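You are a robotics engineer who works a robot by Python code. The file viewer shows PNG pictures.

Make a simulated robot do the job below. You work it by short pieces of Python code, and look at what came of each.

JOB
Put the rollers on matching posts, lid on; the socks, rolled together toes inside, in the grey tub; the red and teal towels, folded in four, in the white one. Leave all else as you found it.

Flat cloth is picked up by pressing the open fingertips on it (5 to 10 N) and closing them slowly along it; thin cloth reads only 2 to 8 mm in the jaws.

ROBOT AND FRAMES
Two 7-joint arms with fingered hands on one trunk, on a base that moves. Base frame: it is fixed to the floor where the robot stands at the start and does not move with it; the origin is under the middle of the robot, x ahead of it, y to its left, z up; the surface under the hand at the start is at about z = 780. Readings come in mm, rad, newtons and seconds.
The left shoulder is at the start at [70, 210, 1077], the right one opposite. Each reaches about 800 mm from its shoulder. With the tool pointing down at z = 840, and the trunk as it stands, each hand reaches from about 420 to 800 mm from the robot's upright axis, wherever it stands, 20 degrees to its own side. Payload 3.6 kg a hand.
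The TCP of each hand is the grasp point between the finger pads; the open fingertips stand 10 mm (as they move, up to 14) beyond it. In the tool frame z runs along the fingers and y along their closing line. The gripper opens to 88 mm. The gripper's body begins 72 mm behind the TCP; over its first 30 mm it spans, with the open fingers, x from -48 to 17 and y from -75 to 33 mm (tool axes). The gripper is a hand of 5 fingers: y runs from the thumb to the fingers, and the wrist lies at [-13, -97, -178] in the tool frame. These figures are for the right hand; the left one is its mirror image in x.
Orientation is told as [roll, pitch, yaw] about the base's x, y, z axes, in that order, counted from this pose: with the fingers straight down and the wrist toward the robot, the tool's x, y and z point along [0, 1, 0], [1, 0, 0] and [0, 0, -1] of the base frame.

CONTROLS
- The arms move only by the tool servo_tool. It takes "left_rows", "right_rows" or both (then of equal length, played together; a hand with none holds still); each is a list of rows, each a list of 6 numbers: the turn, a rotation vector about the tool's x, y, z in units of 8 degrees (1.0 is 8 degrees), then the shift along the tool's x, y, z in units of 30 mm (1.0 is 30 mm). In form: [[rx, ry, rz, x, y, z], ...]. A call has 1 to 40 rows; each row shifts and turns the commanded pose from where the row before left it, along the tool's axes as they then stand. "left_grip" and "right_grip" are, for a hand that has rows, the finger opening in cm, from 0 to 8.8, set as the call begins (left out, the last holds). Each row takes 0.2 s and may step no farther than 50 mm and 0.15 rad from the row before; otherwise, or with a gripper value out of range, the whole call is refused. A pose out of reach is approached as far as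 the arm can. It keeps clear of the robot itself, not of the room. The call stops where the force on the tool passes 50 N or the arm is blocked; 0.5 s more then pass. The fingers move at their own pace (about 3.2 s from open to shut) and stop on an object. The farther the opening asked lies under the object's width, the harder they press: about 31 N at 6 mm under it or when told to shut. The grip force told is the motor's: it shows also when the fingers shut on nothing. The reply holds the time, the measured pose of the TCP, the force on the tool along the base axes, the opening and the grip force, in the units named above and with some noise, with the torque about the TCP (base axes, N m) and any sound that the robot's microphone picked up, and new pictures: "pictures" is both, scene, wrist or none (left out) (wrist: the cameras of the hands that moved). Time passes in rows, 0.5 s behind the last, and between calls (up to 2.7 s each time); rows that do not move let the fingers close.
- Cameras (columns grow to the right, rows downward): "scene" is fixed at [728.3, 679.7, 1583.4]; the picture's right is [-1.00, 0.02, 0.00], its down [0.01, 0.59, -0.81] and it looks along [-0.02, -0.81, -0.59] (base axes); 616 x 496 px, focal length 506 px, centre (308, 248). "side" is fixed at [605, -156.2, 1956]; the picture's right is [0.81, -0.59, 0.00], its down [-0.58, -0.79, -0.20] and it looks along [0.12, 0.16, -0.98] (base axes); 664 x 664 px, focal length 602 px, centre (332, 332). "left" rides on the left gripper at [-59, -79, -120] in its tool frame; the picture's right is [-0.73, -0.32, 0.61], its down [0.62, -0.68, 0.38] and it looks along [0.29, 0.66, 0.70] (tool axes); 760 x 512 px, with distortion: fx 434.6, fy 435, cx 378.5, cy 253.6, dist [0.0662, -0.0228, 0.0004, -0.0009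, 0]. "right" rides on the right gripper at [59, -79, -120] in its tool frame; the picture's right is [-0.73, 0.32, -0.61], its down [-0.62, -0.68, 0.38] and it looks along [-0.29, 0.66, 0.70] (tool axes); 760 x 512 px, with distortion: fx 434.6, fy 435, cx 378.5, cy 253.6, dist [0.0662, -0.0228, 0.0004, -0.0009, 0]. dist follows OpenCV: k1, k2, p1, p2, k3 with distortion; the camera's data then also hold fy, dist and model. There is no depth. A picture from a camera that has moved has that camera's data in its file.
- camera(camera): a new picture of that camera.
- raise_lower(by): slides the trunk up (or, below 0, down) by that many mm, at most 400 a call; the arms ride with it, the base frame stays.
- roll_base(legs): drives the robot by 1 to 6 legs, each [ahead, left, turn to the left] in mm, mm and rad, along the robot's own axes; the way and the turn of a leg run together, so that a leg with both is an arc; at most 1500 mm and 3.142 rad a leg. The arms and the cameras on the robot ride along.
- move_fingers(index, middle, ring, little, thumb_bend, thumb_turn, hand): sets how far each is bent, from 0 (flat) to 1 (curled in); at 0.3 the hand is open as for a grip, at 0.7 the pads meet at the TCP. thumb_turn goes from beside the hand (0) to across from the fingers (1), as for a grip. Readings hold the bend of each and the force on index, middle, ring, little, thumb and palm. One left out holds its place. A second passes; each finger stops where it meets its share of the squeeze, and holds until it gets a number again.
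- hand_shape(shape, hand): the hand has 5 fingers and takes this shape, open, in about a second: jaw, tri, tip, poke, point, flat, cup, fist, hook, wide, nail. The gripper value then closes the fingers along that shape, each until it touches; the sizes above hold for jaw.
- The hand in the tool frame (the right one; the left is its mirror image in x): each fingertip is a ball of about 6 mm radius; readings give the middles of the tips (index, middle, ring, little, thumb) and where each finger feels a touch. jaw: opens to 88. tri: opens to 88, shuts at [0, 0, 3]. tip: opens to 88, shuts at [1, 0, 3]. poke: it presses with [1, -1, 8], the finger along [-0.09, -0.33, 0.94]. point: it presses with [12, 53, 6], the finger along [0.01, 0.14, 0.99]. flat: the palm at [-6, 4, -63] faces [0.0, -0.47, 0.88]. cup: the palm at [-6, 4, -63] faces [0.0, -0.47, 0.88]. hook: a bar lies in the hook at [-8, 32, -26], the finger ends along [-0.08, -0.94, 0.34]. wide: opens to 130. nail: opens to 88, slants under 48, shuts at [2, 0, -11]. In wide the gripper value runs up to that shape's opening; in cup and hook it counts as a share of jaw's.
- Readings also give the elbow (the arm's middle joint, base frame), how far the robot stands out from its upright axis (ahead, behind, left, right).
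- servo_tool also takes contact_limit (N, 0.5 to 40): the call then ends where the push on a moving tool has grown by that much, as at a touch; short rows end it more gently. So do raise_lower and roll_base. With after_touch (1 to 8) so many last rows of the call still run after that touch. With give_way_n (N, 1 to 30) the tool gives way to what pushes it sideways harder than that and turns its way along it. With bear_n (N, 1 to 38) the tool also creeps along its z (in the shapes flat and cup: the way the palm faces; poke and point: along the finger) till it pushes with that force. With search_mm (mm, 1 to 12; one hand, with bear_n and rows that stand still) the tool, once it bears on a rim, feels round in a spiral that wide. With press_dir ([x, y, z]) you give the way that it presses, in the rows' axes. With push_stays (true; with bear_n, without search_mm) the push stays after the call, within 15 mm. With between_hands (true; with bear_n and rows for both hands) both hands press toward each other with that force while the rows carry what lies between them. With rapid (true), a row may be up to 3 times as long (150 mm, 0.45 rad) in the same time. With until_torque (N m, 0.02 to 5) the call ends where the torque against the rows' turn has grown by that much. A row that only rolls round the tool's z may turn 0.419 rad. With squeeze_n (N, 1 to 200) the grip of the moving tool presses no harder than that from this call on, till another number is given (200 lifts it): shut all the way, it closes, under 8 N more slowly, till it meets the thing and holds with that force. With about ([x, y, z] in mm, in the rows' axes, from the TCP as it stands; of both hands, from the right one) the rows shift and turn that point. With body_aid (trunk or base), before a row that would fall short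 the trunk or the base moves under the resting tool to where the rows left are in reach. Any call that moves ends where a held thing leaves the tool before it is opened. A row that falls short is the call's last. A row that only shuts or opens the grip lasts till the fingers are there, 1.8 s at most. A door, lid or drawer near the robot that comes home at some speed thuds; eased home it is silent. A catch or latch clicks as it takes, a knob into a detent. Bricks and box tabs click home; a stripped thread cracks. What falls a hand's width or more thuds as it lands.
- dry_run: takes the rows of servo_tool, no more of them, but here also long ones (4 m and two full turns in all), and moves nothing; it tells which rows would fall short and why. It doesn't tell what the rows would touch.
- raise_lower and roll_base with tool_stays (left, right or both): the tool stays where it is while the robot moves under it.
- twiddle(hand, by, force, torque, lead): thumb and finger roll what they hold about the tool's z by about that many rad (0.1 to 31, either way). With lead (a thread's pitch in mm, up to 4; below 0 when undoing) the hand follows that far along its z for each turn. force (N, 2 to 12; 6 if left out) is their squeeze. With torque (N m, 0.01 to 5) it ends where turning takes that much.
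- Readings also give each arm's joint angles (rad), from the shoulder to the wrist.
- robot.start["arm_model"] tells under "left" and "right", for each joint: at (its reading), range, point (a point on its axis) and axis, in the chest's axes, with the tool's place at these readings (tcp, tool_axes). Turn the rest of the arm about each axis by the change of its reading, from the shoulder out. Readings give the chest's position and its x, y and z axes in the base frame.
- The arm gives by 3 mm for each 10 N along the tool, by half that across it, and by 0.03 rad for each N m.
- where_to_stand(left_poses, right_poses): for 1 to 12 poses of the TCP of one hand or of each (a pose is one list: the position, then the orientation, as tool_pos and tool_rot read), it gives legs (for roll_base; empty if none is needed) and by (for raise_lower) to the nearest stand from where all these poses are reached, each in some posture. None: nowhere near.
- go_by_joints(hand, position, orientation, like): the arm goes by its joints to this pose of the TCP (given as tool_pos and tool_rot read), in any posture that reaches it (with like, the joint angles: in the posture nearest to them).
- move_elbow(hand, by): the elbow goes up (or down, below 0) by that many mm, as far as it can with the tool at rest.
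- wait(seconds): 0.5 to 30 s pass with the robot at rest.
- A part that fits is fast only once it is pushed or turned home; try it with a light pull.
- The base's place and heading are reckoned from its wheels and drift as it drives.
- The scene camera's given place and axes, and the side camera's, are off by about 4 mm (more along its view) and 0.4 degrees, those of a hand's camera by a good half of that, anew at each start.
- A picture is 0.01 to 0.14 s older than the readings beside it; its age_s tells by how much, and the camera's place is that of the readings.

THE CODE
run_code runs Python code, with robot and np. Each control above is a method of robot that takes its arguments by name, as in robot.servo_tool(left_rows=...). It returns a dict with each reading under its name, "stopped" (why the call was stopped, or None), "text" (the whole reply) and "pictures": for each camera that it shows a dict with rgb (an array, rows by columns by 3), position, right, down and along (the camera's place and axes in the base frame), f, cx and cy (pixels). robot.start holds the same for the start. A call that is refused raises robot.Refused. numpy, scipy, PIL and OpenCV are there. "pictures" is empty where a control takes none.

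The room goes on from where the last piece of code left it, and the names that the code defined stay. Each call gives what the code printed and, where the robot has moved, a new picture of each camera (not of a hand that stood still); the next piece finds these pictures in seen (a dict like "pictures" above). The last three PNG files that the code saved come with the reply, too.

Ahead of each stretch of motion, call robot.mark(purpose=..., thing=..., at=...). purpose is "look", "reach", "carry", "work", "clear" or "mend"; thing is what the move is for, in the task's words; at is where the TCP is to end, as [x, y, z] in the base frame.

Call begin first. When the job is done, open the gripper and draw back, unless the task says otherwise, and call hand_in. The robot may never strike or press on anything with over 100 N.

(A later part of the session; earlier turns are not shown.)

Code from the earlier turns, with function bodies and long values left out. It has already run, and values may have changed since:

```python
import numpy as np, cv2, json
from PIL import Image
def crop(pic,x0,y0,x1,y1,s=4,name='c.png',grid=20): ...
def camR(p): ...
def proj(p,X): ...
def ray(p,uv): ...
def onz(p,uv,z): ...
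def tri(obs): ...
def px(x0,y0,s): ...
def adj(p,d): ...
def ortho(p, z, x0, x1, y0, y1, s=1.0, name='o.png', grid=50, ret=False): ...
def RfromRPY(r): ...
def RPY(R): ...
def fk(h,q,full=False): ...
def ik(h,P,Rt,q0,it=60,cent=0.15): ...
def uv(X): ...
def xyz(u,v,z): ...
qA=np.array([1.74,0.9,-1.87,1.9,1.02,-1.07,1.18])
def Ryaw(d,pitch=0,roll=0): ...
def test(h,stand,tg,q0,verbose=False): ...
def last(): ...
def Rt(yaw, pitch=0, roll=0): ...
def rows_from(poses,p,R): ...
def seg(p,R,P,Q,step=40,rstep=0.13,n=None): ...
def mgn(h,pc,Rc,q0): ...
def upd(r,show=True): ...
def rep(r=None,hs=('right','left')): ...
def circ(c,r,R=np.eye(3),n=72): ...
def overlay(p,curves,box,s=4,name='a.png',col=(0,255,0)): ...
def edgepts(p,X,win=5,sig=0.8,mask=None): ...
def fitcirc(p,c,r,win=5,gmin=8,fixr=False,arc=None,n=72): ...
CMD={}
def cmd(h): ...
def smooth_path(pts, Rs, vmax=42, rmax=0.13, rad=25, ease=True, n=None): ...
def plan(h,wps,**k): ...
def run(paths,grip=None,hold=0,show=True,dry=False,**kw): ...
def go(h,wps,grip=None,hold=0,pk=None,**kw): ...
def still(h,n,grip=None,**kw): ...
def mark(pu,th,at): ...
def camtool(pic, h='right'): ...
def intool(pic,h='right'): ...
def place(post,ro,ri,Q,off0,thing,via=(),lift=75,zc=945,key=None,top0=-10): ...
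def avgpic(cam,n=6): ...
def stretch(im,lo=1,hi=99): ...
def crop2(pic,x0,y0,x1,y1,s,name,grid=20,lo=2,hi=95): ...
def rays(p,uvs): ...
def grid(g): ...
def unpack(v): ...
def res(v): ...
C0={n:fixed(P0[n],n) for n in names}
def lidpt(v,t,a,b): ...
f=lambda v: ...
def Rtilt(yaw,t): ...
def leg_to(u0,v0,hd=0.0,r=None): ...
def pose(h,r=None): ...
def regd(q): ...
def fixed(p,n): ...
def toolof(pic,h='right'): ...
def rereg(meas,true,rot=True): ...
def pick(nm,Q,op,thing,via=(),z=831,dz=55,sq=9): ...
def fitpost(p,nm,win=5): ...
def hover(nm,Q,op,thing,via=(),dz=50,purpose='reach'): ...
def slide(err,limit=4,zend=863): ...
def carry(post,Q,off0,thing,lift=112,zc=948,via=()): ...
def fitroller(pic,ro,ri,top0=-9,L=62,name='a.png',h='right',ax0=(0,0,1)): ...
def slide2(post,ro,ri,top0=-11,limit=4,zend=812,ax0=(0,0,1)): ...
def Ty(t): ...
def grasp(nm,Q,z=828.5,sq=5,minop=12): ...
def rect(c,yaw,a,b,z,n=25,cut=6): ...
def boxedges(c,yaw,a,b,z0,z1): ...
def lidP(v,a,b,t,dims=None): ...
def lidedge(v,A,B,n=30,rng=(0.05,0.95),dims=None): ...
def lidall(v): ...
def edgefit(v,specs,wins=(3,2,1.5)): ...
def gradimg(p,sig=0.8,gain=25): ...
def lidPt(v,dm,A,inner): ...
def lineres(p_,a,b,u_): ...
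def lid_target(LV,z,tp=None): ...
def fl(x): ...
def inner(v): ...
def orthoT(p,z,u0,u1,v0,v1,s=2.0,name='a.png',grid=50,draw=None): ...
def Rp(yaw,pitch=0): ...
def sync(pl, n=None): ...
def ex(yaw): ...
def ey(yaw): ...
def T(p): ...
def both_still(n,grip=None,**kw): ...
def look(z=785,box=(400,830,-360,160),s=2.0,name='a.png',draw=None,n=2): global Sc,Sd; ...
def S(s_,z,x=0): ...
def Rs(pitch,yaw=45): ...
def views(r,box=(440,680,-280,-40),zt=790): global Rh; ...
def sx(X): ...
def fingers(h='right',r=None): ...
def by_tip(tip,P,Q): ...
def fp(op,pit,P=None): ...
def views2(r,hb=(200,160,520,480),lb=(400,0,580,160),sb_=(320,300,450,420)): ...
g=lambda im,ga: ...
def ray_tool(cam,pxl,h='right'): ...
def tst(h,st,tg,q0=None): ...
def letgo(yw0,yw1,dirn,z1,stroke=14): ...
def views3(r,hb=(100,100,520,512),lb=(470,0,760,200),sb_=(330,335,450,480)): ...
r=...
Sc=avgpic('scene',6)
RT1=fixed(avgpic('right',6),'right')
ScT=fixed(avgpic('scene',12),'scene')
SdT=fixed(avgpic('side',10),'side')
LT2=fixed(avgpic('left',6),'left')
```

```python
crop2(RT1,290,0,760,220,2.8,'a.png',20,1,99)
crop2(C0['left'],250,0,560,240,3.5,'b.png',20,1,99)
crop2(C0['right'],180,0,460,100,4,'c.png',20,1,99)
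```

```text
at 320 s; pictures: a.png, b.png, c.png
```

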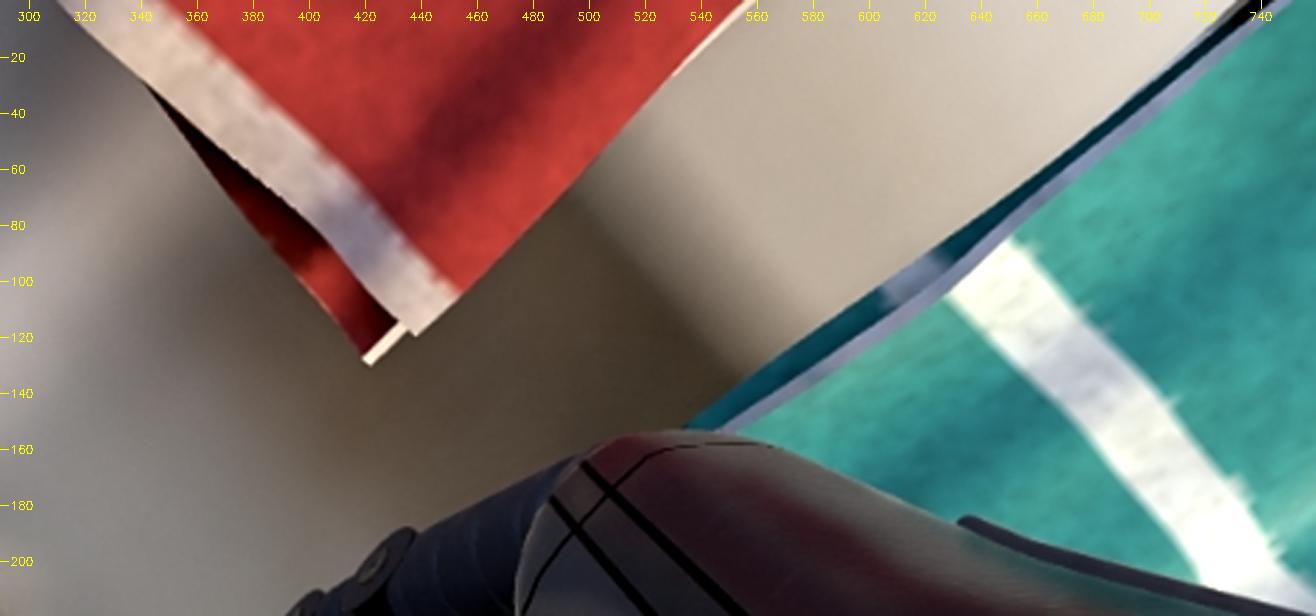

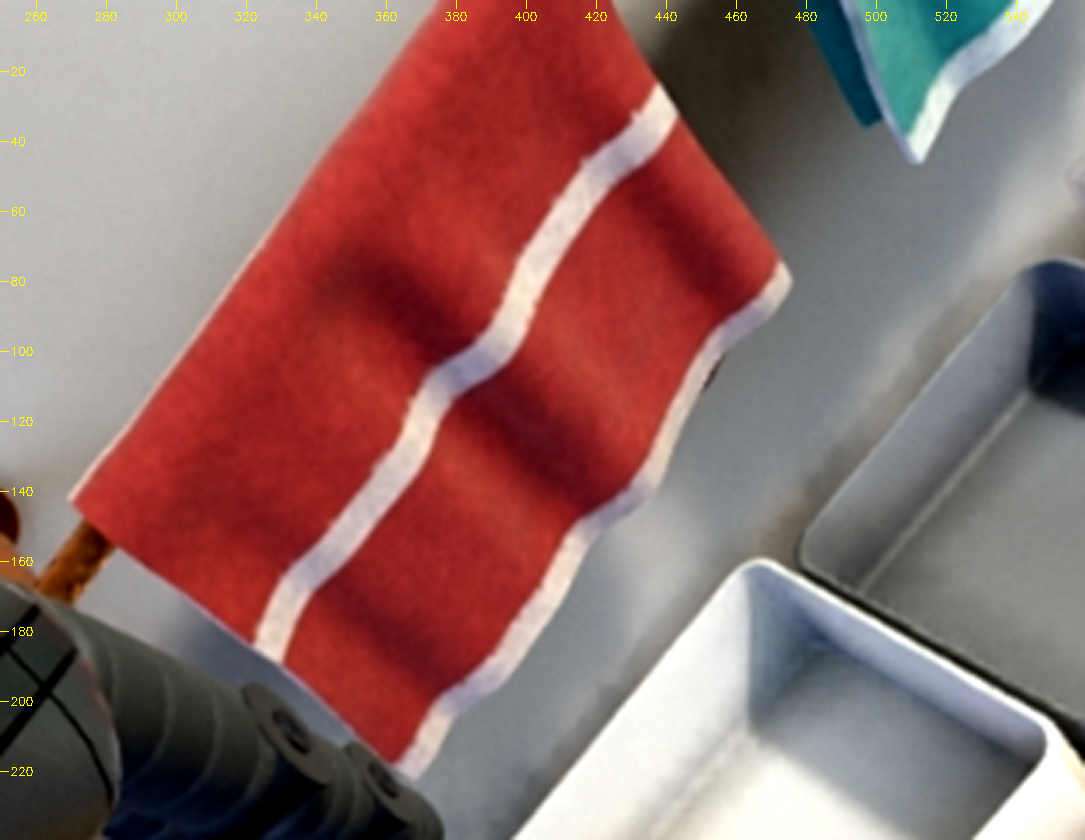

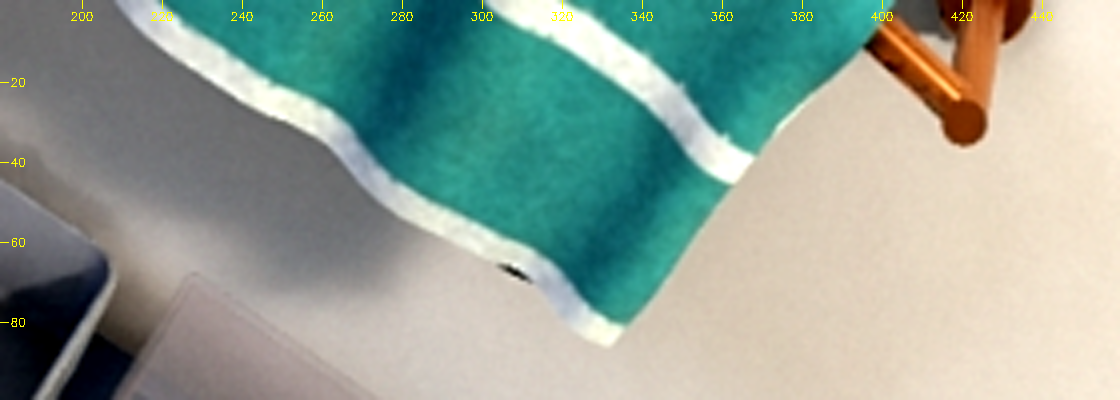

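```python
def tr_(l_):
    X_=tri(l_); X_=X_[0] if isinstance(X_,tuple) else X_
    return uv(X_).round(1),[np.round(np.array(proj(p_,X_[None])[0] if np.ndim(proj(p_,X_[None]))>1 else proj(p_,X_))-q_,1).tolist() for p_,q_ in l_]
L0,R0c=C0['left'],C0['right']
for nm,l_ in [('red front-right',[(RT1,(438,119)),(SdT,(423.5,237)),(L0,(476,80))]),
              ('red back-right',[(RT1,(421,130)),(SdT,(427,233)),(LT2,(109,22))]),
              ('red front-left',[(LT2,(31,198)),(SdT,(317,157.5)),(L0,(369,222)),(ScT,(193,421))]),
              ('red back-left',[(LT2,(10,203)),(ScT,(175,418))]),
              ('red stripe1 left top',[(SdT,(316.5,130)),(L0,(322.5,181))]),
              ('red stripe1 left bottom',[(SdT,(316.5,135)),(L0,(331,189))]),
              ('teal front-left',[(SdT,(449,264)),(L0,(512,46))]),
              ('teal front-right',[(SdT,(566,351)),(R0c,(332,86))]),
              ('red top-left stripe edge',[(SdT,(323.5,95)),(ScT,(161,323.5))]),
              ('red top-right stripe edge',[(SdT,(450,189.5)),(ScT,(153,219.5))]),
              ('teal top-left stripe edge',[(SdT,(483,222)),(ScT,(156,197.5))]),
              ('teal top-right stripe edge',[(SdT,(621,321)),(ScT,(150,140.5))]),
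              ('rail left end',[(SdT,(304,86)),(ScT,(163,355))]),]:
    print(nm,*tr_(l_))
def onu(p_,pxl,u_):
    o_,d_=ray(p_,pxl); o2=uv(o_); d2=uv(o_+d_)-o2; return (o2+d2*(u_-o2[0])/d2[0]).round(1)
def onv(p_,pxl,v_):
    o_,d_=ray(p_,pxl); o2=uv(o_); d2=uv(o_+d_)-o2; return (o2+d2*(v_-o2[1])/d2[1]).round(1)
print('teal back-left',[onu(L0,(497,36),u_) for u_ in (920,930,940)])
print('teal stripes',[onu(RT1,(627,103),u_) for u_ in (905,915)],[onu(RT1,(605,108),u_) for u_ in (925,935,945)])
print('red end arc',[onv(ScT,p_,60) for p_ in [(150,334),(152,327),(161,323.5),(170,327),(174,335),(156.5,340),(169,340)]])
print('teal end arc',[onv(ScT,p_,-234) for p_ in [(148.5,205),(151,199),(157,197.5),(163,200),(166,206),(153,210),(161.5,210)]])
```

```text
red front-right [ 918.8 -171.2 1004.4] [[1.8, 3.2], [-0.8, -0.7], [-0.4, 0.0]]
red back-right [ 935.  -169.3  990.7] [[1.6, 0.9], [-0.4, -1.4], [2.0, -0.4]]
red front-left [915.5  61.2 996.3] [[3.1, -4.1], [-0.9, -1.1], [0.2, 0.1], [-1.3, 0.8]]
red back-left [ 936.9   58.8 1004.1] [[-0.9, -4.2], [-0.6, 2.3]]
red stripe1 left top [ 909.8   51.7 1101.1] [[-0.1, -0.1], [0.2, -0.1]]
red stripe1 left bottom [ 910.8   53.5 1083.4] [[-0.2, -0.3], [0.4, -0.2]]
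teal front-left [ 914.2 -232.9  994.9] [[-0.1, -0.9], [1.2, -0.3]]
teal front-right [ 917.3 -466.1 1004.8] [[-0.5, -0.4], [0.5, 0.4]]
red top-left stripe edge [ 926.3   50.9 1174. ] [[-0.5, 0.5], [-0.9, -0.2]]
red top-right stripe edge [ 931.9 -178.  1172.4] [[-0.2, 0.2], [-0.2, -0.1]]
teal top-left stripe edge [ 925.3 -242.5 1172. ] [[0.5, -0.4], [0.5, 0.2]]
teal top-right stripe edge [ 933.2 -467.4 1172.6] [[0.1, -0.1], [0.1, 0.0]]
rail left end [ 926.3   88.  1160.8] [[0.0, -0.0], [0.1, 0.0]]
teal back-left [array([ 920. , -223.8, 1021. ]), array([ 930. , -228.8, 1012.9]), array([ 940. , -233.8, 1004.8])]
teal stripes [array([ 905. , -233.1, 1082.1]), array([ 915. , -236.7, 1083.7])] [array([ 925. , -234.2, 1075.7]), array([ 935. , -237.7, 1077. ]), array([ 945. , -241.1, 1078.2])]
red end arc [array([ 938.6,   60. , 1168.9]), array([ 934.6,   60. , 1179.1]), array([ 924.2,   60. , 1181.9]), array([ 915.6,   60. , 1174.2]), array([ 913.2,   60. , 1160.6]), array([ 933.4,   60. , 1157.8]), array([ 919.9,   60. , 1154.1])]
teal end arc [array([ 939. , -234. , 1165.5]), array([ 933.3, -234. , 1175.7]), array([ 923.9, -234. , 1177. ]), array([ 915.6, -234. , 1171.2]), array([ 912.8, -234. , 1159.5]), array([ 933.9, -234. , 1155.3]), array([ 920.9, -234. , 1153.2])]
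at 320 s; pictures: none, as the robot has not moved
```

```python
def tlist(vc,uf=712,un=592):
    R_={'railred':[((925,-147,1160),0,-10),((845,-147,1280),0,-25)],'railteal':[((925,-438,1160),0,-10),((845,-438,1280),0,-25)],
        'lay':[((735,vc-86,960),0,-15),((575,vc-86,795),0,-30)],
        'LR_Rfar':[((uf,vc+105,792),90,0),((uf,vc,890),90,-15),((uf,vc-100,805),90,-35)],
        'RL_Rfar':[((uf,vc-105,792),90,0),((uf,vc,890),90,15),((uf,vc+100,805),90,35)],
        'RL_Rnear':[((un,vc-105,792),90,0),((un,vc,890),90,15),((un,vc+100,805),90,35)],
        'LR_Rnear':[((un,vc+105,792),90,0),((un,vc,890),90,-15),((un,vc-100,805),90,-35)],
        'tub':[((935,4,905),0,-20),((845,4,800),0,-15)]}
    L_={'railred':[((925,25,1160),0,-20),((845,25,1280),0,-25)],'railteal':[((925,-264,1160),0,-20),((845,-264,1280),0,-25)],
        'lay':[((735,vc+86,960),0,-15),((575,vc+86,795),0,-30)],
        'LR_Rfar':[((un,vc+105,792),-90,0),((un,vc,890),-90,15),((un,vc-100,805),-90,35)],
        'RL_Rfar':[((un,vc-105,792),-90,0),((un,vc,890),-90,-15),((un,vc+100,805),-90,-35)],
        'RL_Rnear':[((uf,vc-105,792),-90,0),((uf,vc,890),-90,-15),((uf,vc+100,805),-90,-35)],
        'LR_Rnear':[((uf,vc+105,792),-90,0),((uf,vc,890),-90,15),((uf,vc-100,805),-90,35)],
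        'tub':[((935,4,905),0,-20),((845,4,800),0,-15)]}
    return R_,L_
def score(st,vc):
    R_,L_=tlist(vc); out=[]
    for k_ in R_:
        a_=[min(m_ for _,m_,_ in test(h_,st,[('',p_,Rp(y_,pt_)) for p_,y_,pt_ in D_[k_]],qA)) for h_,D_ in (('right',R_),('left',L_))]
        out.append('%s %s/%s'%(k_,a_[0],a_[1]))
    return ' | '.join(out)
for st,vc in [((165,-30,0,1150),-60),((165,-30,0,1230),-60),((225,-200,0,1200),-110),((225,-200,0,1280),-110),((200,-190,0,1250),-110),((250,-200,0,1250),-110)]:
    print(st,vc,'\n  ',score(st,vc))
```

```text
(165, -30, 0, 1150) -60 
   railred 0.31/0.29 | railteal -39/-262 | lay 0.07/0.12 | LR_Rfar 0.27/0.15 | RL_Rfar 0.09/0.37 | RL_Rnear 0.29/0.31 | LR_Rnear 0.35/-158 | tub -11/0.43
(165, -30, 0, 1230) -60 
   railred 0.34/0.32 | railteal -17/-270 | lay 0.16/0.17 | LR_Rfar -8/-30 | RL_Rfar -58/-17 | RL_Rnear 0.31/-14 | LR_Rnear -19/-156 | tub -49/-5
(225, -200, 0, 1200) -110 
   railred 0.24/0.31 | railteal 0.32/0.24 | lay 0.11/0.13 | LR_Rfar 0.13/0.36 | RL_Rfar -243/0.35 | RL_Rnear -27/0.25 | LR_Rnear 0.32/0.32 | tub -254/0.68
(225, -200, 0, 1280) -110 
   railred 0.24/0.36 | railteal 0.38/0.24 | lay 0.04/0.21 | LR_Rfar -21/-10 | RL_Rfar -244/0.05 | RL_Rnear -91/-25 | LR_Rnear -35/0.36 | tub -242/0.82
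(200, -190, 0, 1250) -110 
   railred 0.26/0.37 | railteal 0.4/0.25 | lay 0.1/0.19 | LR_Rfar -26/0.38 | RL_Rfar -225/0.04 | RL_Rnear -60/-10 | LR_Rnear -32/0.3 | tub -227/0.81
(250, -200, 0, 1250) -110 
   railred 0.23/0.3 | railteal 0.32/0.23 | lay 0.04/0.18 | LR_Rfar 0.07/-65 | RL_Rfar -238/-8 | RL_Rnear -35/0.02 | LR_Rnear 0.27/0.37 | tub -248/0.7
at 320 s; pictures: none, as the robot has not moved
```

```python
mark('reach','the red towel on the rail',T((912,-147,1228)))
r=robot.raise_lower(by=90); upd(r); CMD['left']=None; CMD['right']=None
print(r['chest position'])
def seq(Rw,Lw,step=60,ang=0.5):
    pl={'right':([(T(p_),Rt(y_,t_)) for p_,y_,t_ in Rw],dict(vmax=step,rmax=ang)),'left':([(T(p_),Rt(y_,t_)) for p_,y_,t_ in Lw],dict(vmax=step,rmax=ang))}
    return pl
def dryseq(Rw,Lw):
    P={'right':[(T(p_),Rt(y_,t_)) for p_,y_,t_ in Rw],'left':[(T(p_),Rt(y_,t_)) for p_,y_,t_ in Lw]}
    return run(P,dry=True)
Rw=[((800,-160,1215),2,-18),((913,-147,1228),0,-10),((925,-147,1160),0,-10),((845,-147,1280),0,-22),((750,-146,1080),0,-18),((740,-146,960),0,-15),((582,-146,795),0,-30),((600,-100,900),30,-15),((712,30,860),90,0),((712,45,792),90,0),((712,-60,890),90,-15),((712,-140,805),90,-33)]
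Lw=[((790,70,1215),-15,-15),((902,25,1225),0,-20),((925,25,1160),0,-20),((845,25,1280),0,-22),((750,26,1080),0,-18),((740,26,960),0,-15),((582,26,795),0,-30),((575,70,900),-45,-15),((597,55,860),-90,0),((597,45,792),-90,0),((597,-60,890),-90,15),((597,-140,805),-90,33)]
print(dryseq(Rw,Lw)[:1500])
```

```text
t 321.9 stopped None
  right uv [ 761.6 -185.5 1046.8] rpyT [ -0.2 -21.5   4.2] F [-0.8, -0.5, -0.1] open 78.5 gf 0.0 ff [0.0, 0.0, 0.0, 0.1, 0.0, 0.1]
  left uv [ 672.4  214.9 1019.5] rpyT [  0.4   0.  -70.2] F [-0.9, 0.2, -0.5] open 47.2 gf 0.0 ff [0.0, 0.1, 0.0, 0.0, 0.1, 0.1]
[175.0, 5.3, 1163.0]
left hand would fall short: row 7, 8 (row 7: joint 3, 6 at its end (1 is at the shoulder); short by 91.0 mm and 0.105 rad; another posture of the arm reaches the last pose; with body_aid the robot looks for a place from which the rows are in reach)
right hand would fall short: row 7, 8 (row 7: joint 3, 6 at its end (1 is at the shoulder); short by 92.0 mm and 0.105 rad; another posture of the arm reaches the last pose; with body_aid the robot looks for a place from which the rows are in reach)
left fingertips at the last pose, as now bent (base frame): [[617.0, -24.0, 787.0], [631.0, -20.0, 787.0], [645.0, -18.0, 789.0], [658.0, -23.0, 797.0], [611.0, 27.0, 820.0]]
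right fingertips at the last pose, as now bent (base frame): [[716.0, 65.0, 828.0], [730.0, 70.0, 828.0], [744.0, 71.0, 831.0], [758.0, 66.0, 843.0], [739.0, -9.0, 779.0]]
at 322 s; pictures: scene, right, left, side
```

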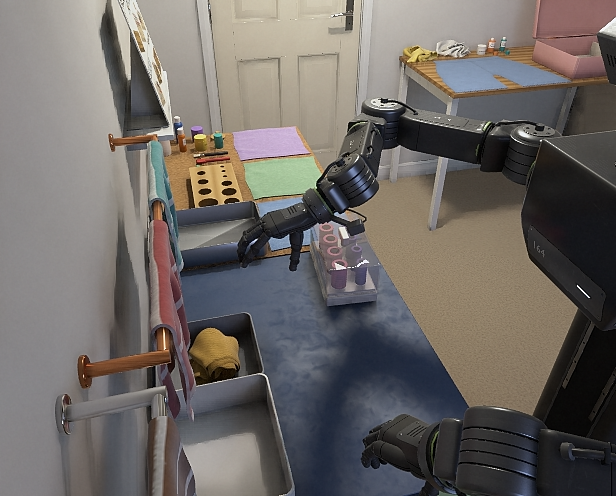

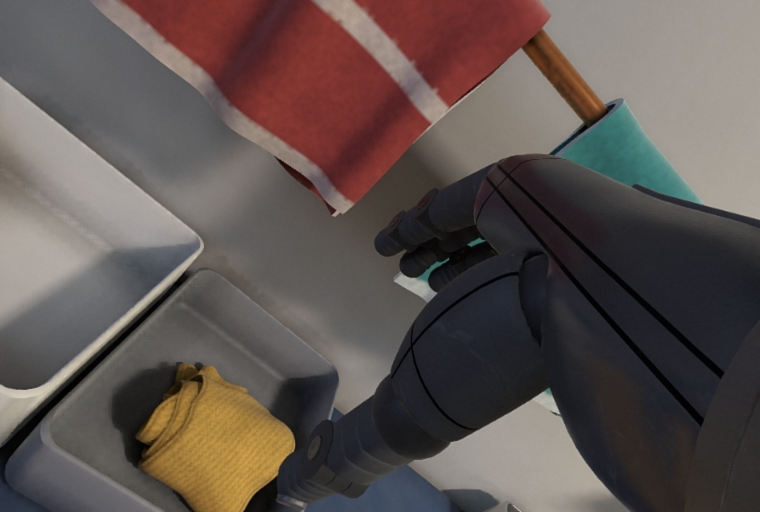

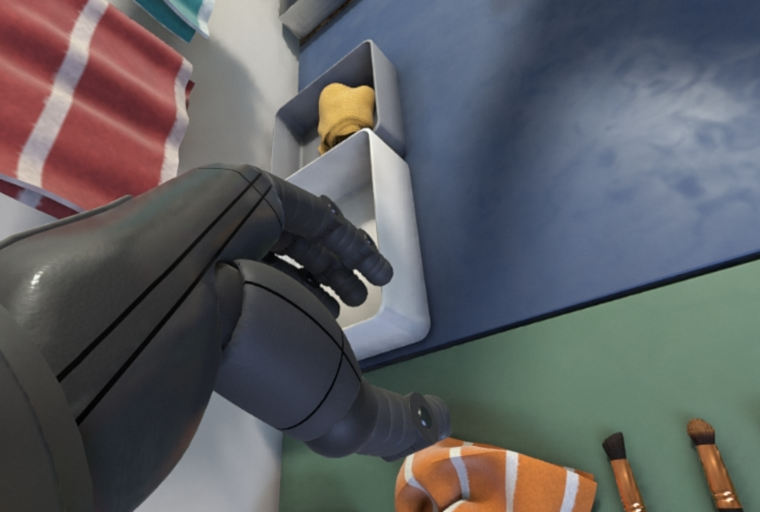

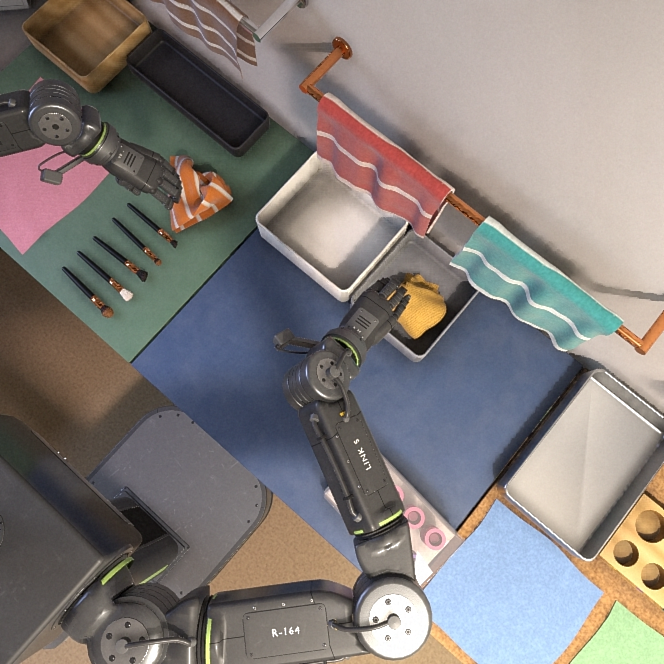

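```python
def short(t_): 
    ls=[l for l in t_.split('\n') if 'fingertips' not in l]
    return ' || '.join(l[:150] for l in ls)
for u1,pt,yw in [(582,-20,0),(582,-10,0),(582,0,0),(582,10,0),(582,-20,20),(582,-10,20),(582,-10,35),(600,-15,0),(600,-15,15)]:
    R2=Rw[:5]+[((745,-146,960),0,-15),((660,-146,860),yw/2,(pt-15)/2),((u1,-146,795),yw,pt)]
    L2=Lw[:5]+[((745,26,960),0,-15),((660,26,860),-yw/2,(pt-15)/2),((u1,26,795),-yw,pt)]
    print(u1,pt,yw,short(dryseq(R2,L2)))
for u1,pt,yw in [(560,10,0),(560,20,0),(560,30,0),(560,15,20)]:
    R2=Rw[:5]+[((640,-146,1010),0,5),((u1,-146,960),yw,pt),((640,-146,860),yw/2,22),((715,-146,800),0,25)]
    L2=Lw[:5]+[((640,26,1010),0,5),((u1,26,960),-yw,pt),((640,26,860),-yw/2,22),((715,26,800),0,25)]
    print('away',u1,pt,yw,short(dryseq(R2,L2)))
```

```text
582 -20 0 left hand would fall short: row 8 (row 8: joint 3, 6 at its end (1 is at the shoulder); short by 45.0 mm and 0.035 rad; another posture of the arm rea
582 -10 0 every row is in reach
582 0 0 every row is in reach
582 10 0 every row is in reach
582 -20 20 every row is in reach
582 -10 20 every row is in reach
582 -10 35 every row is in reach
600 -15 0 every row is in reach
600 -15 15 every row is in reach
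away 560 10 0 every row is in reach
away 560 20 0 every row is in reach
away 560 30 0 every row is in reach
away 560 15 20 every row is in reach
at 322 s; pictures: scene, side
```

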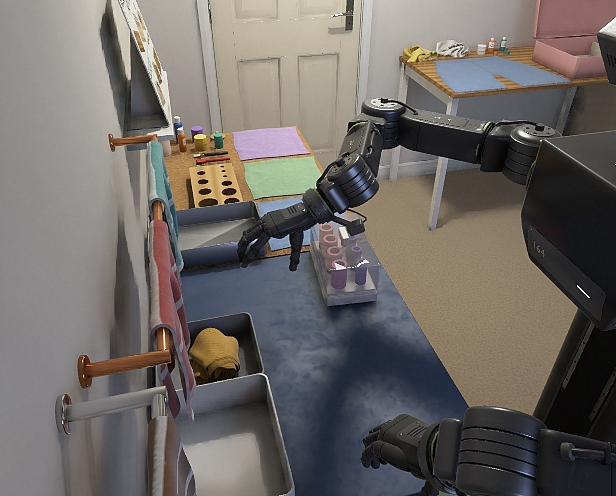

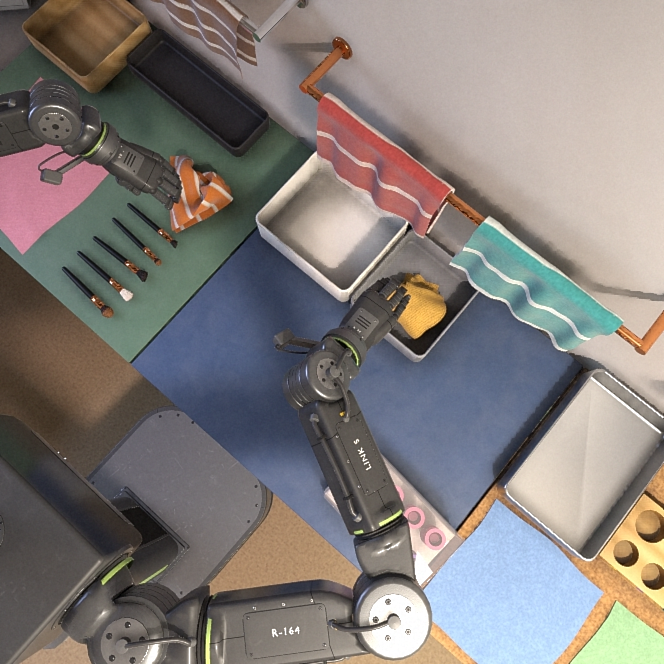

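```python
def W_(p_,y_,t_,r_=0): return (T(p_),Rt(y_,t_,r_))
P=sync({'right':([W_((800,-160,1205),2,-18),W_((860,-149,1232),0,-12),W_((916,-147,1218),0,-10)],dict(vmax=24,rmax=0.13,rad=25)),
        'left':([W_((780,90,1195),-25,-12),W_((850,30,1232),-4,-18),W_((906,25,1216),0,-18)],dict(vmax=26,rmax=0.13,rad=25))})
d_=run(dict(P),dry=True); print(len(P['left']),short(d_))
if d_.startswith('every'):
    r=run(P,grip=42,pictures='both')
    Rh=fixed(r['pictures']['right'],'right'); Lf=fixed(r['pictures']['left'],'left')
    def railov(cam,name):
        im=np.clip(cam['rgb'],0,255).astype(np.uint8).copy()
        for du,dz,c_ in [(0,0,(0,255,0)),(0,13,(0,255,255))]:
            q_=proj(cam,np.array([T((925.5+du,v_,1160+dz)) for v_ in np.arange(-520,100,10)]))
            for a_ in q_: 
                if abs(a_).max()<2000: cv2.circle(im,(int(round(a_[0])),int(round(a_[1]))),1,c_,-1)
        Image.fromarray(im).resize((1140,768)).save(name)
    railov(Rh,'a.png'); railov(Lf,'b.png')
```

```text
17 every row is in reach
  err right [ 1.3 -0.1  2.9] [ 0.  -0.2 -0.1] rows 17
  err left [-1.1 -0.2  1.6] [-0.  0.  0.] rows 17
t 326.8 stopped None
  right uv [ 917.2 -147.4 1220.9] rpyT [ -0.  -10.2  -0.1] F [-0.9, -0.1, -0.1] open 42.2 gf 0.0 ff [0.0, 0.1, 0.0, 0.1, 0.1, 0.1]
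  left uv [ 904.8   25.  1217.6] rpyT [  0. -18.   0.] F [-0.8, -0.2, -0.1] open 42.2 gf 0.1 ff [0.0, 0.0, 0.1, 0.0, 0.1, 0.0]
  >> ["left joints allow a turn about the tool's z of: [0.698, -0.524]", "right joints allow a turn about the tool's z of: [0.175, -0.175]"]
at 327 s; pictures: scene, right, left, side, a.png, b.png
```

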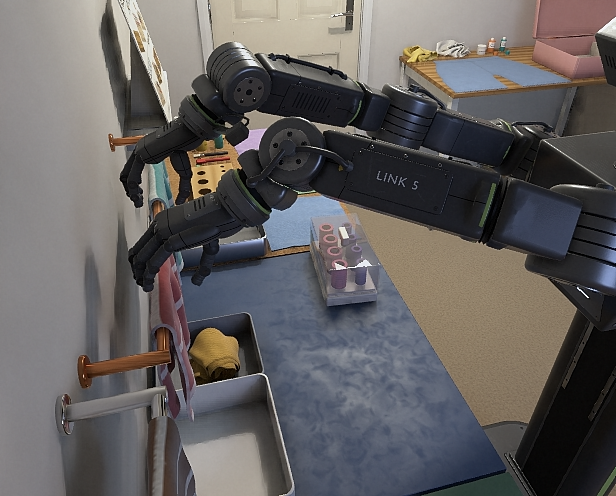

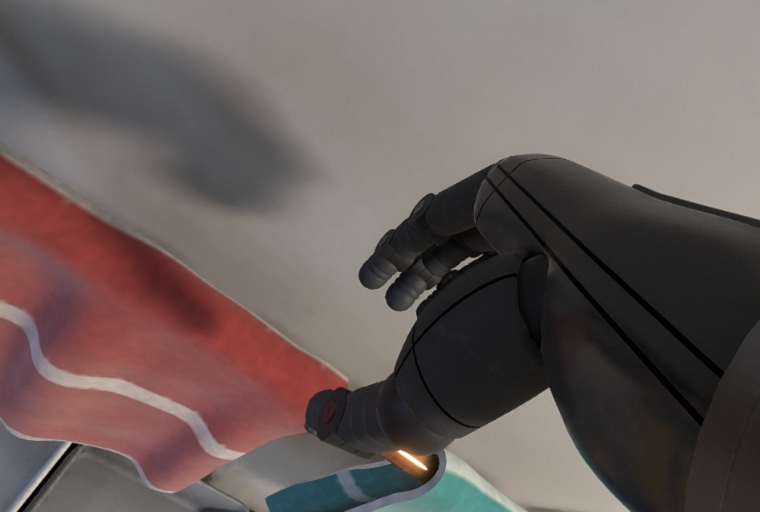

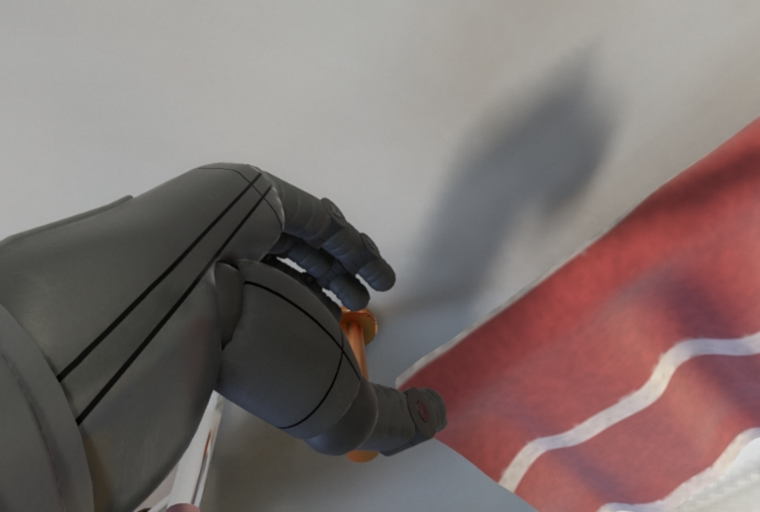

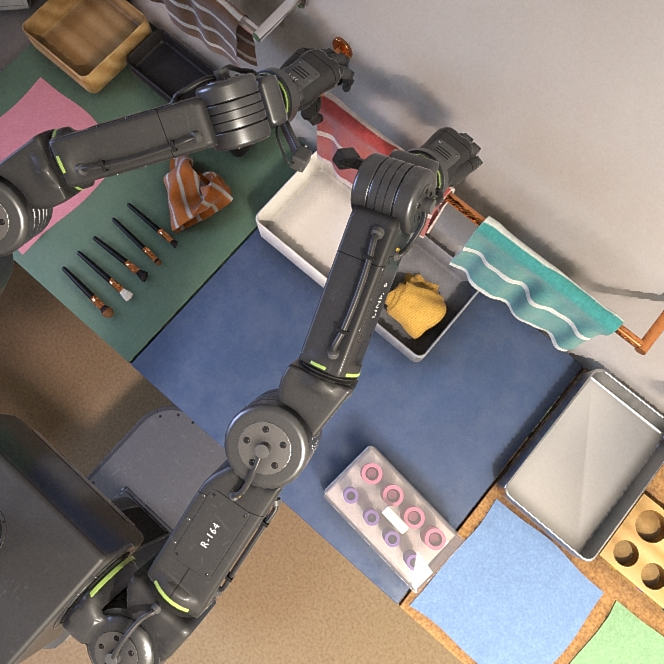

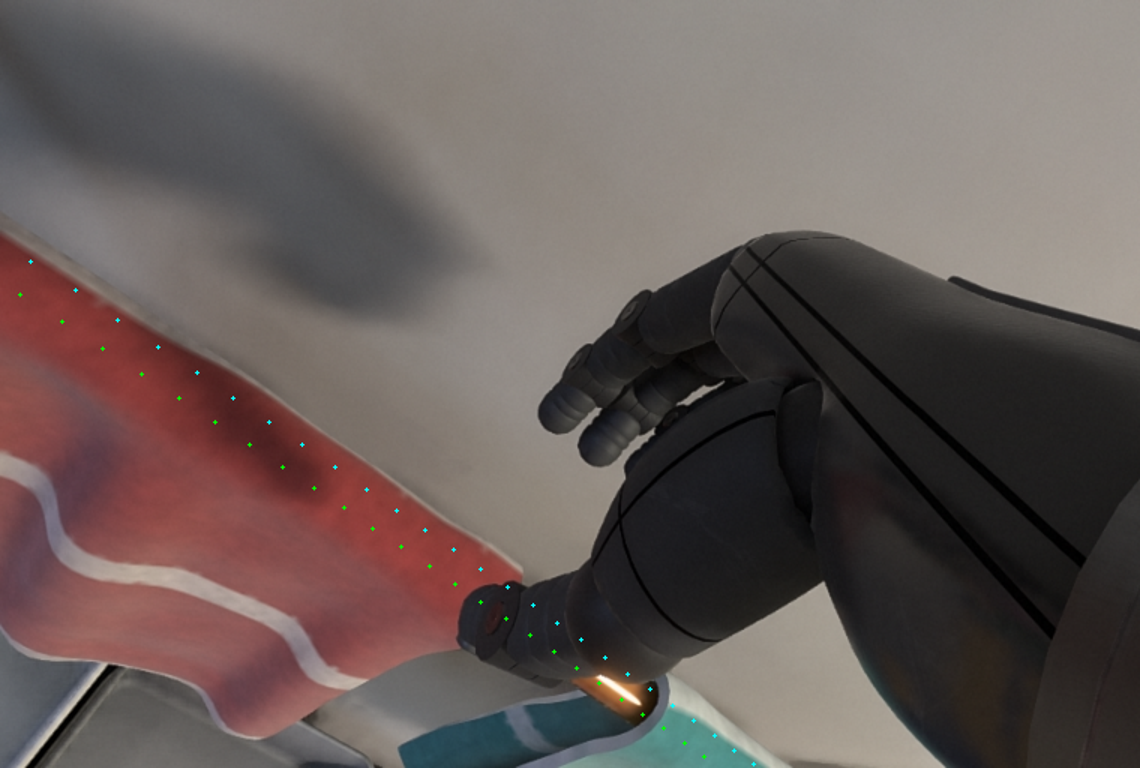

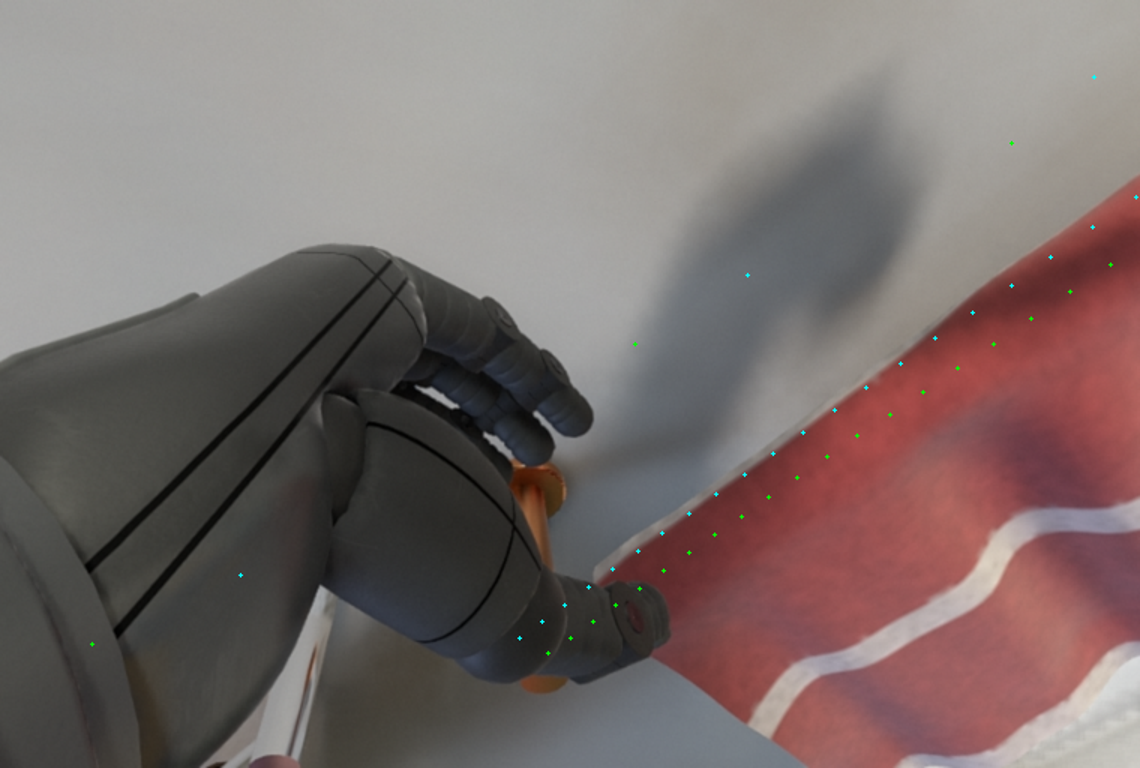

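```python
RC={'right':np.array([926.5,-147,1161.]),'left':np.array([926,25,1160.5])}
QR={'right':Rt(0,-10),'left':Rt(0,-18)}
tg_={h_:by_tip([0,0,2],T(RC[h_]-([1.2,0,2.5] if h_=='right' else [-1,0,1.5])),QR[h_]) for h_ in RC}
mark('reach','the red towel at its fold over the rail',tg_['right'][0])
P=sync({h_:([tg_[h_]],dict(vmax=10)) for h_ in RC})
r=run(P)
r=both_still(5,grip=0,squeeze_n=6.5,pictures='both')
for h_ in RC: print([uv(f).round(1) for f in fingers(h_)])
crop2(r['pictures']['right'],200,180,520,480,3,'a.png',20,1,99); crop2(r['pictures']['left'],240,180,560,480,3,'b.png',20,1,99)
```

```text
err right [-0.9 -1.2  2. ] [ 0.  -0.2 -0.3] rows 8
  err left [-0.9 -1.1  0.9] [-0.  0.  0.] rows 8
t 329.7 stopped None
  right uv [ 923.8 -148.  1162.5] rpyT [  0.  -10.2  -0.3] F [-0.7, 0.0, 0.3] open 42.2 gf 0.1 ff [0.0, 0.1, 0.0, 0.0, 0.0, 0.1]
  left uv [ 925.3   24.2 1161.8] rpyT [  0. -18.   0.] F [-0.9, 0.2, 0.1] open 42.2 gf 0.1 ff [0.1, 0.0, 0.0, 0.0, 0.1, 0.0]
  >> ["left joints allow a turn about the tool's z of: [0.698, -0.524]", "right joints allow a turn about the tool's z of: [0.349, -0.349]"]
  err left [ 1.1 -0.3  1. ] [ 0.  -0.1  0. ] rows 5
  err right [0.7 0.1 1.7] [ 0.  -0.2 -0. ] rows 5
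t 332.5 stopped None
  left uv [ 927.4   24.4 1161.9] rpyT [ -0.  -18.1   0. ] F [4.3, 0.8, 1.4] open 9.2 gf 6.3 ff [0.1, 0.1, 0.0, 0.0, 0.1, 0.0]
  right uv [ 925.6 -147.1 1162.2] rpyT [ -0.  -10.2  -0. ] F [3.2, 1.1, 0.4] open 13.2 gf 6.4 ff [0.0, 0.0, 0.0, 0.0, 0.0, 0.0]
  >> ["left joints allow a turn about the tool's z of: [0.698, -0.524]", "right joints allow a turn about the tool's z of: [0.349, -0.349]"]
[array([ 943.3, -141.7, 1161.1]), array([ 944.1, -156.2, 1161.3]), array([ 943.3, -171.3, 1164.9]), array([ 933.8, -183.5, 1174.8]), array([ 914.2, -147. , 1156.6])]
[array([ 941.7,   19.5, 1160.4]), array([ 941.6,   33.5, 1162.9]), array([ 940.9,   48.1, 1164.9]), array([ 929. ,   60.2, 1173. ]), array([ 914.8,   24.3, 1154.8])]
at 333 s; pictures: scene, right, left, side, a.png, b.png
```

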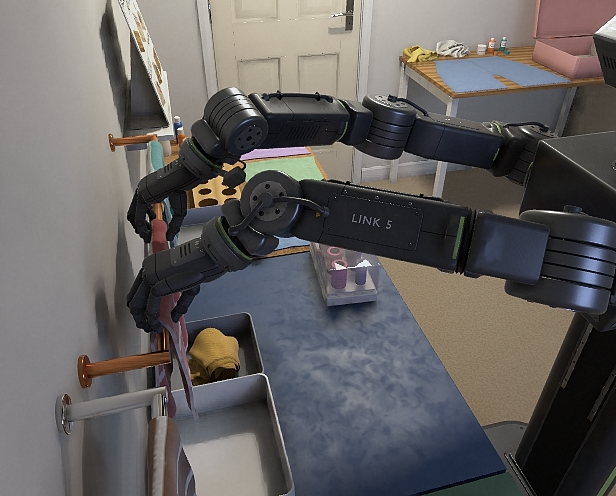

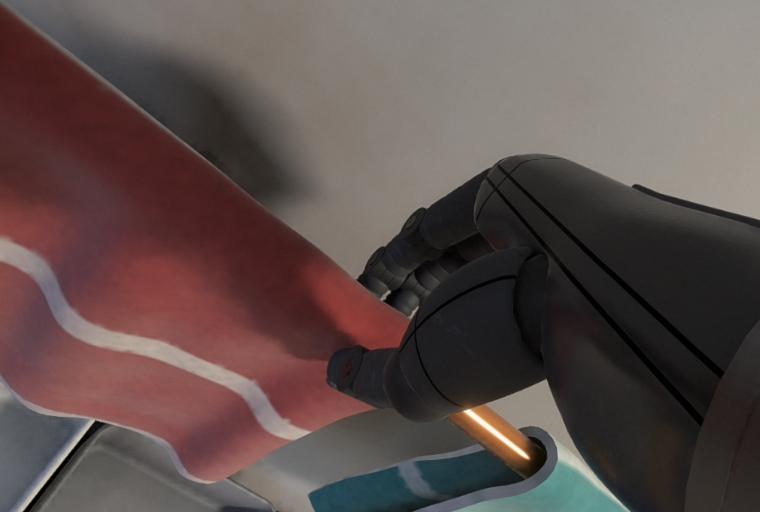

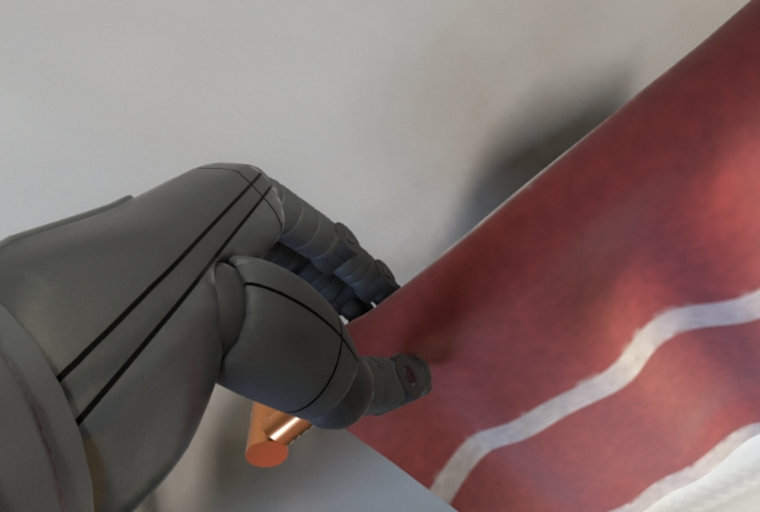

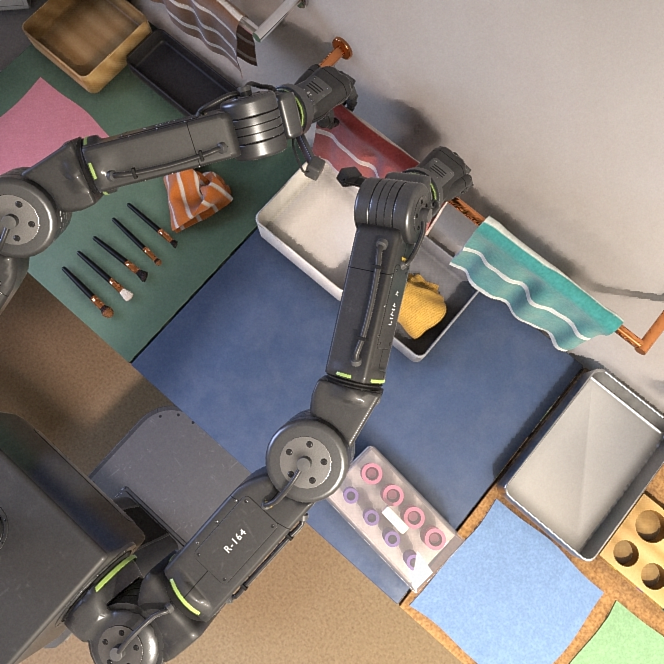

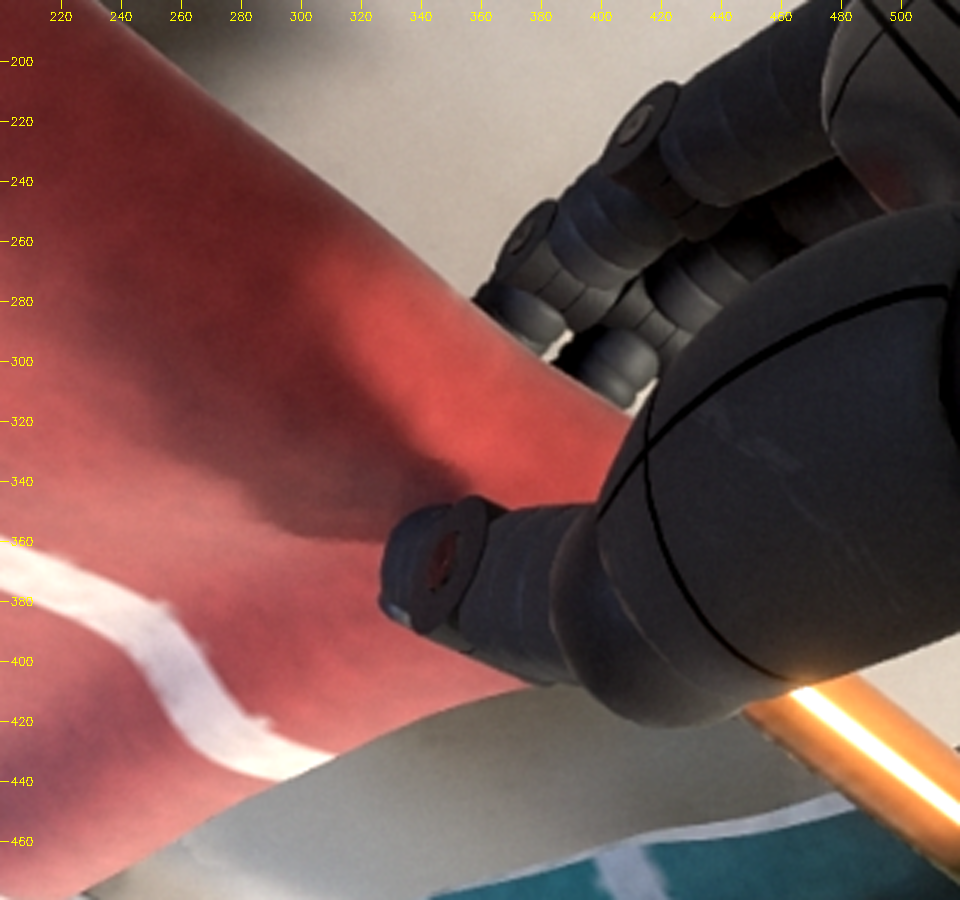

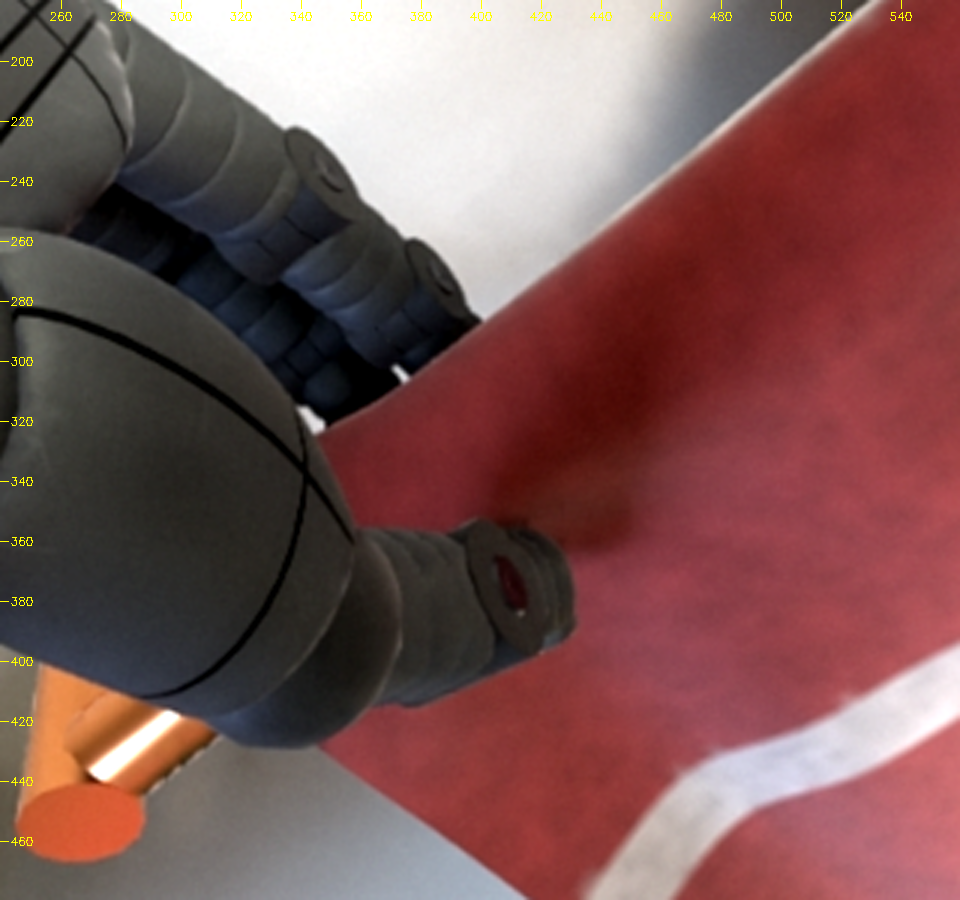

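```python
mark('work','pinch the red towel off the rail',T((924,-147,1186)))
P={}
for h_ in ('right','left'):
    pc,Rc=cmd(h_); P[h_]=[(pc+T((1.5,0,0))*min(1,(i_+1)/3)-Rc[:,2]*1.5*(i_+1),Rc) for i_ in range(15)]
r=run(P,pictures='both')
for h_ in RC: print([uv(f).round(1) for f in fingers(h_)])
crop2(r['pictures']['right'],200,180,520,480,3,'a.png',20,1,99); crop2(r['pictures']['left'],240,180,560,480,3,'b.png',20,1,99)
crop2(r['pictures']['scene'],110,190,220,430,5,'c.png',20,1,99)
```

```text
err right [-1.1 -0.4  2.3] [ 0.  -0.2 -0.1] rows 15
  err left [-0.6 -0.8  0.8] [-0.  0.  0.] rows 15
t 336.2 stopped None
  right uv [ 921.4 -147.1 1184.9] rpyT [ -0.  -10.2  -0.1] F [-0.5, -0.4, -0.4] open 10.9 gf 6.3 ff [0.0, 0.1, 0.0, 0.1, 0.1, 0.0]
  left uv [ 920.2   24.3 1183.1] rpyT [  0. -18.   0.] F [-0.3, -0.4, -0.4] open 7.6 gf 6.2 ff [0.0, 0.1, 0.0, 0.0, 0.0, 0.0]
  >> ["left joints allow a turn about the tool's z of: [0.698, -0.524]", "right joints allow a turn about the tool's z of: [0.349, -0.349]"]
[array([ 935. , -142.1, 1183.2]), array([ 934.6, -155.9, 1185.3]), array([ 931.3, -170. , 1187.1]), array([ 929.5, -183.6, 1197.5]), array([ 916.3, -146. , 1183.1])]
[array([ 929.1,   19.2, 1182.1]), array([ 930.6,   32.6, 1183.6]), array([ 930.6,   47.1, 1186.5]), array([ 921.8,   60.1, 1194.2]), array([ 911.2,   24.6, 1178.8])]
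at 337 s; pictures: scene, right, left, side, a.png, b.png, c.png
```

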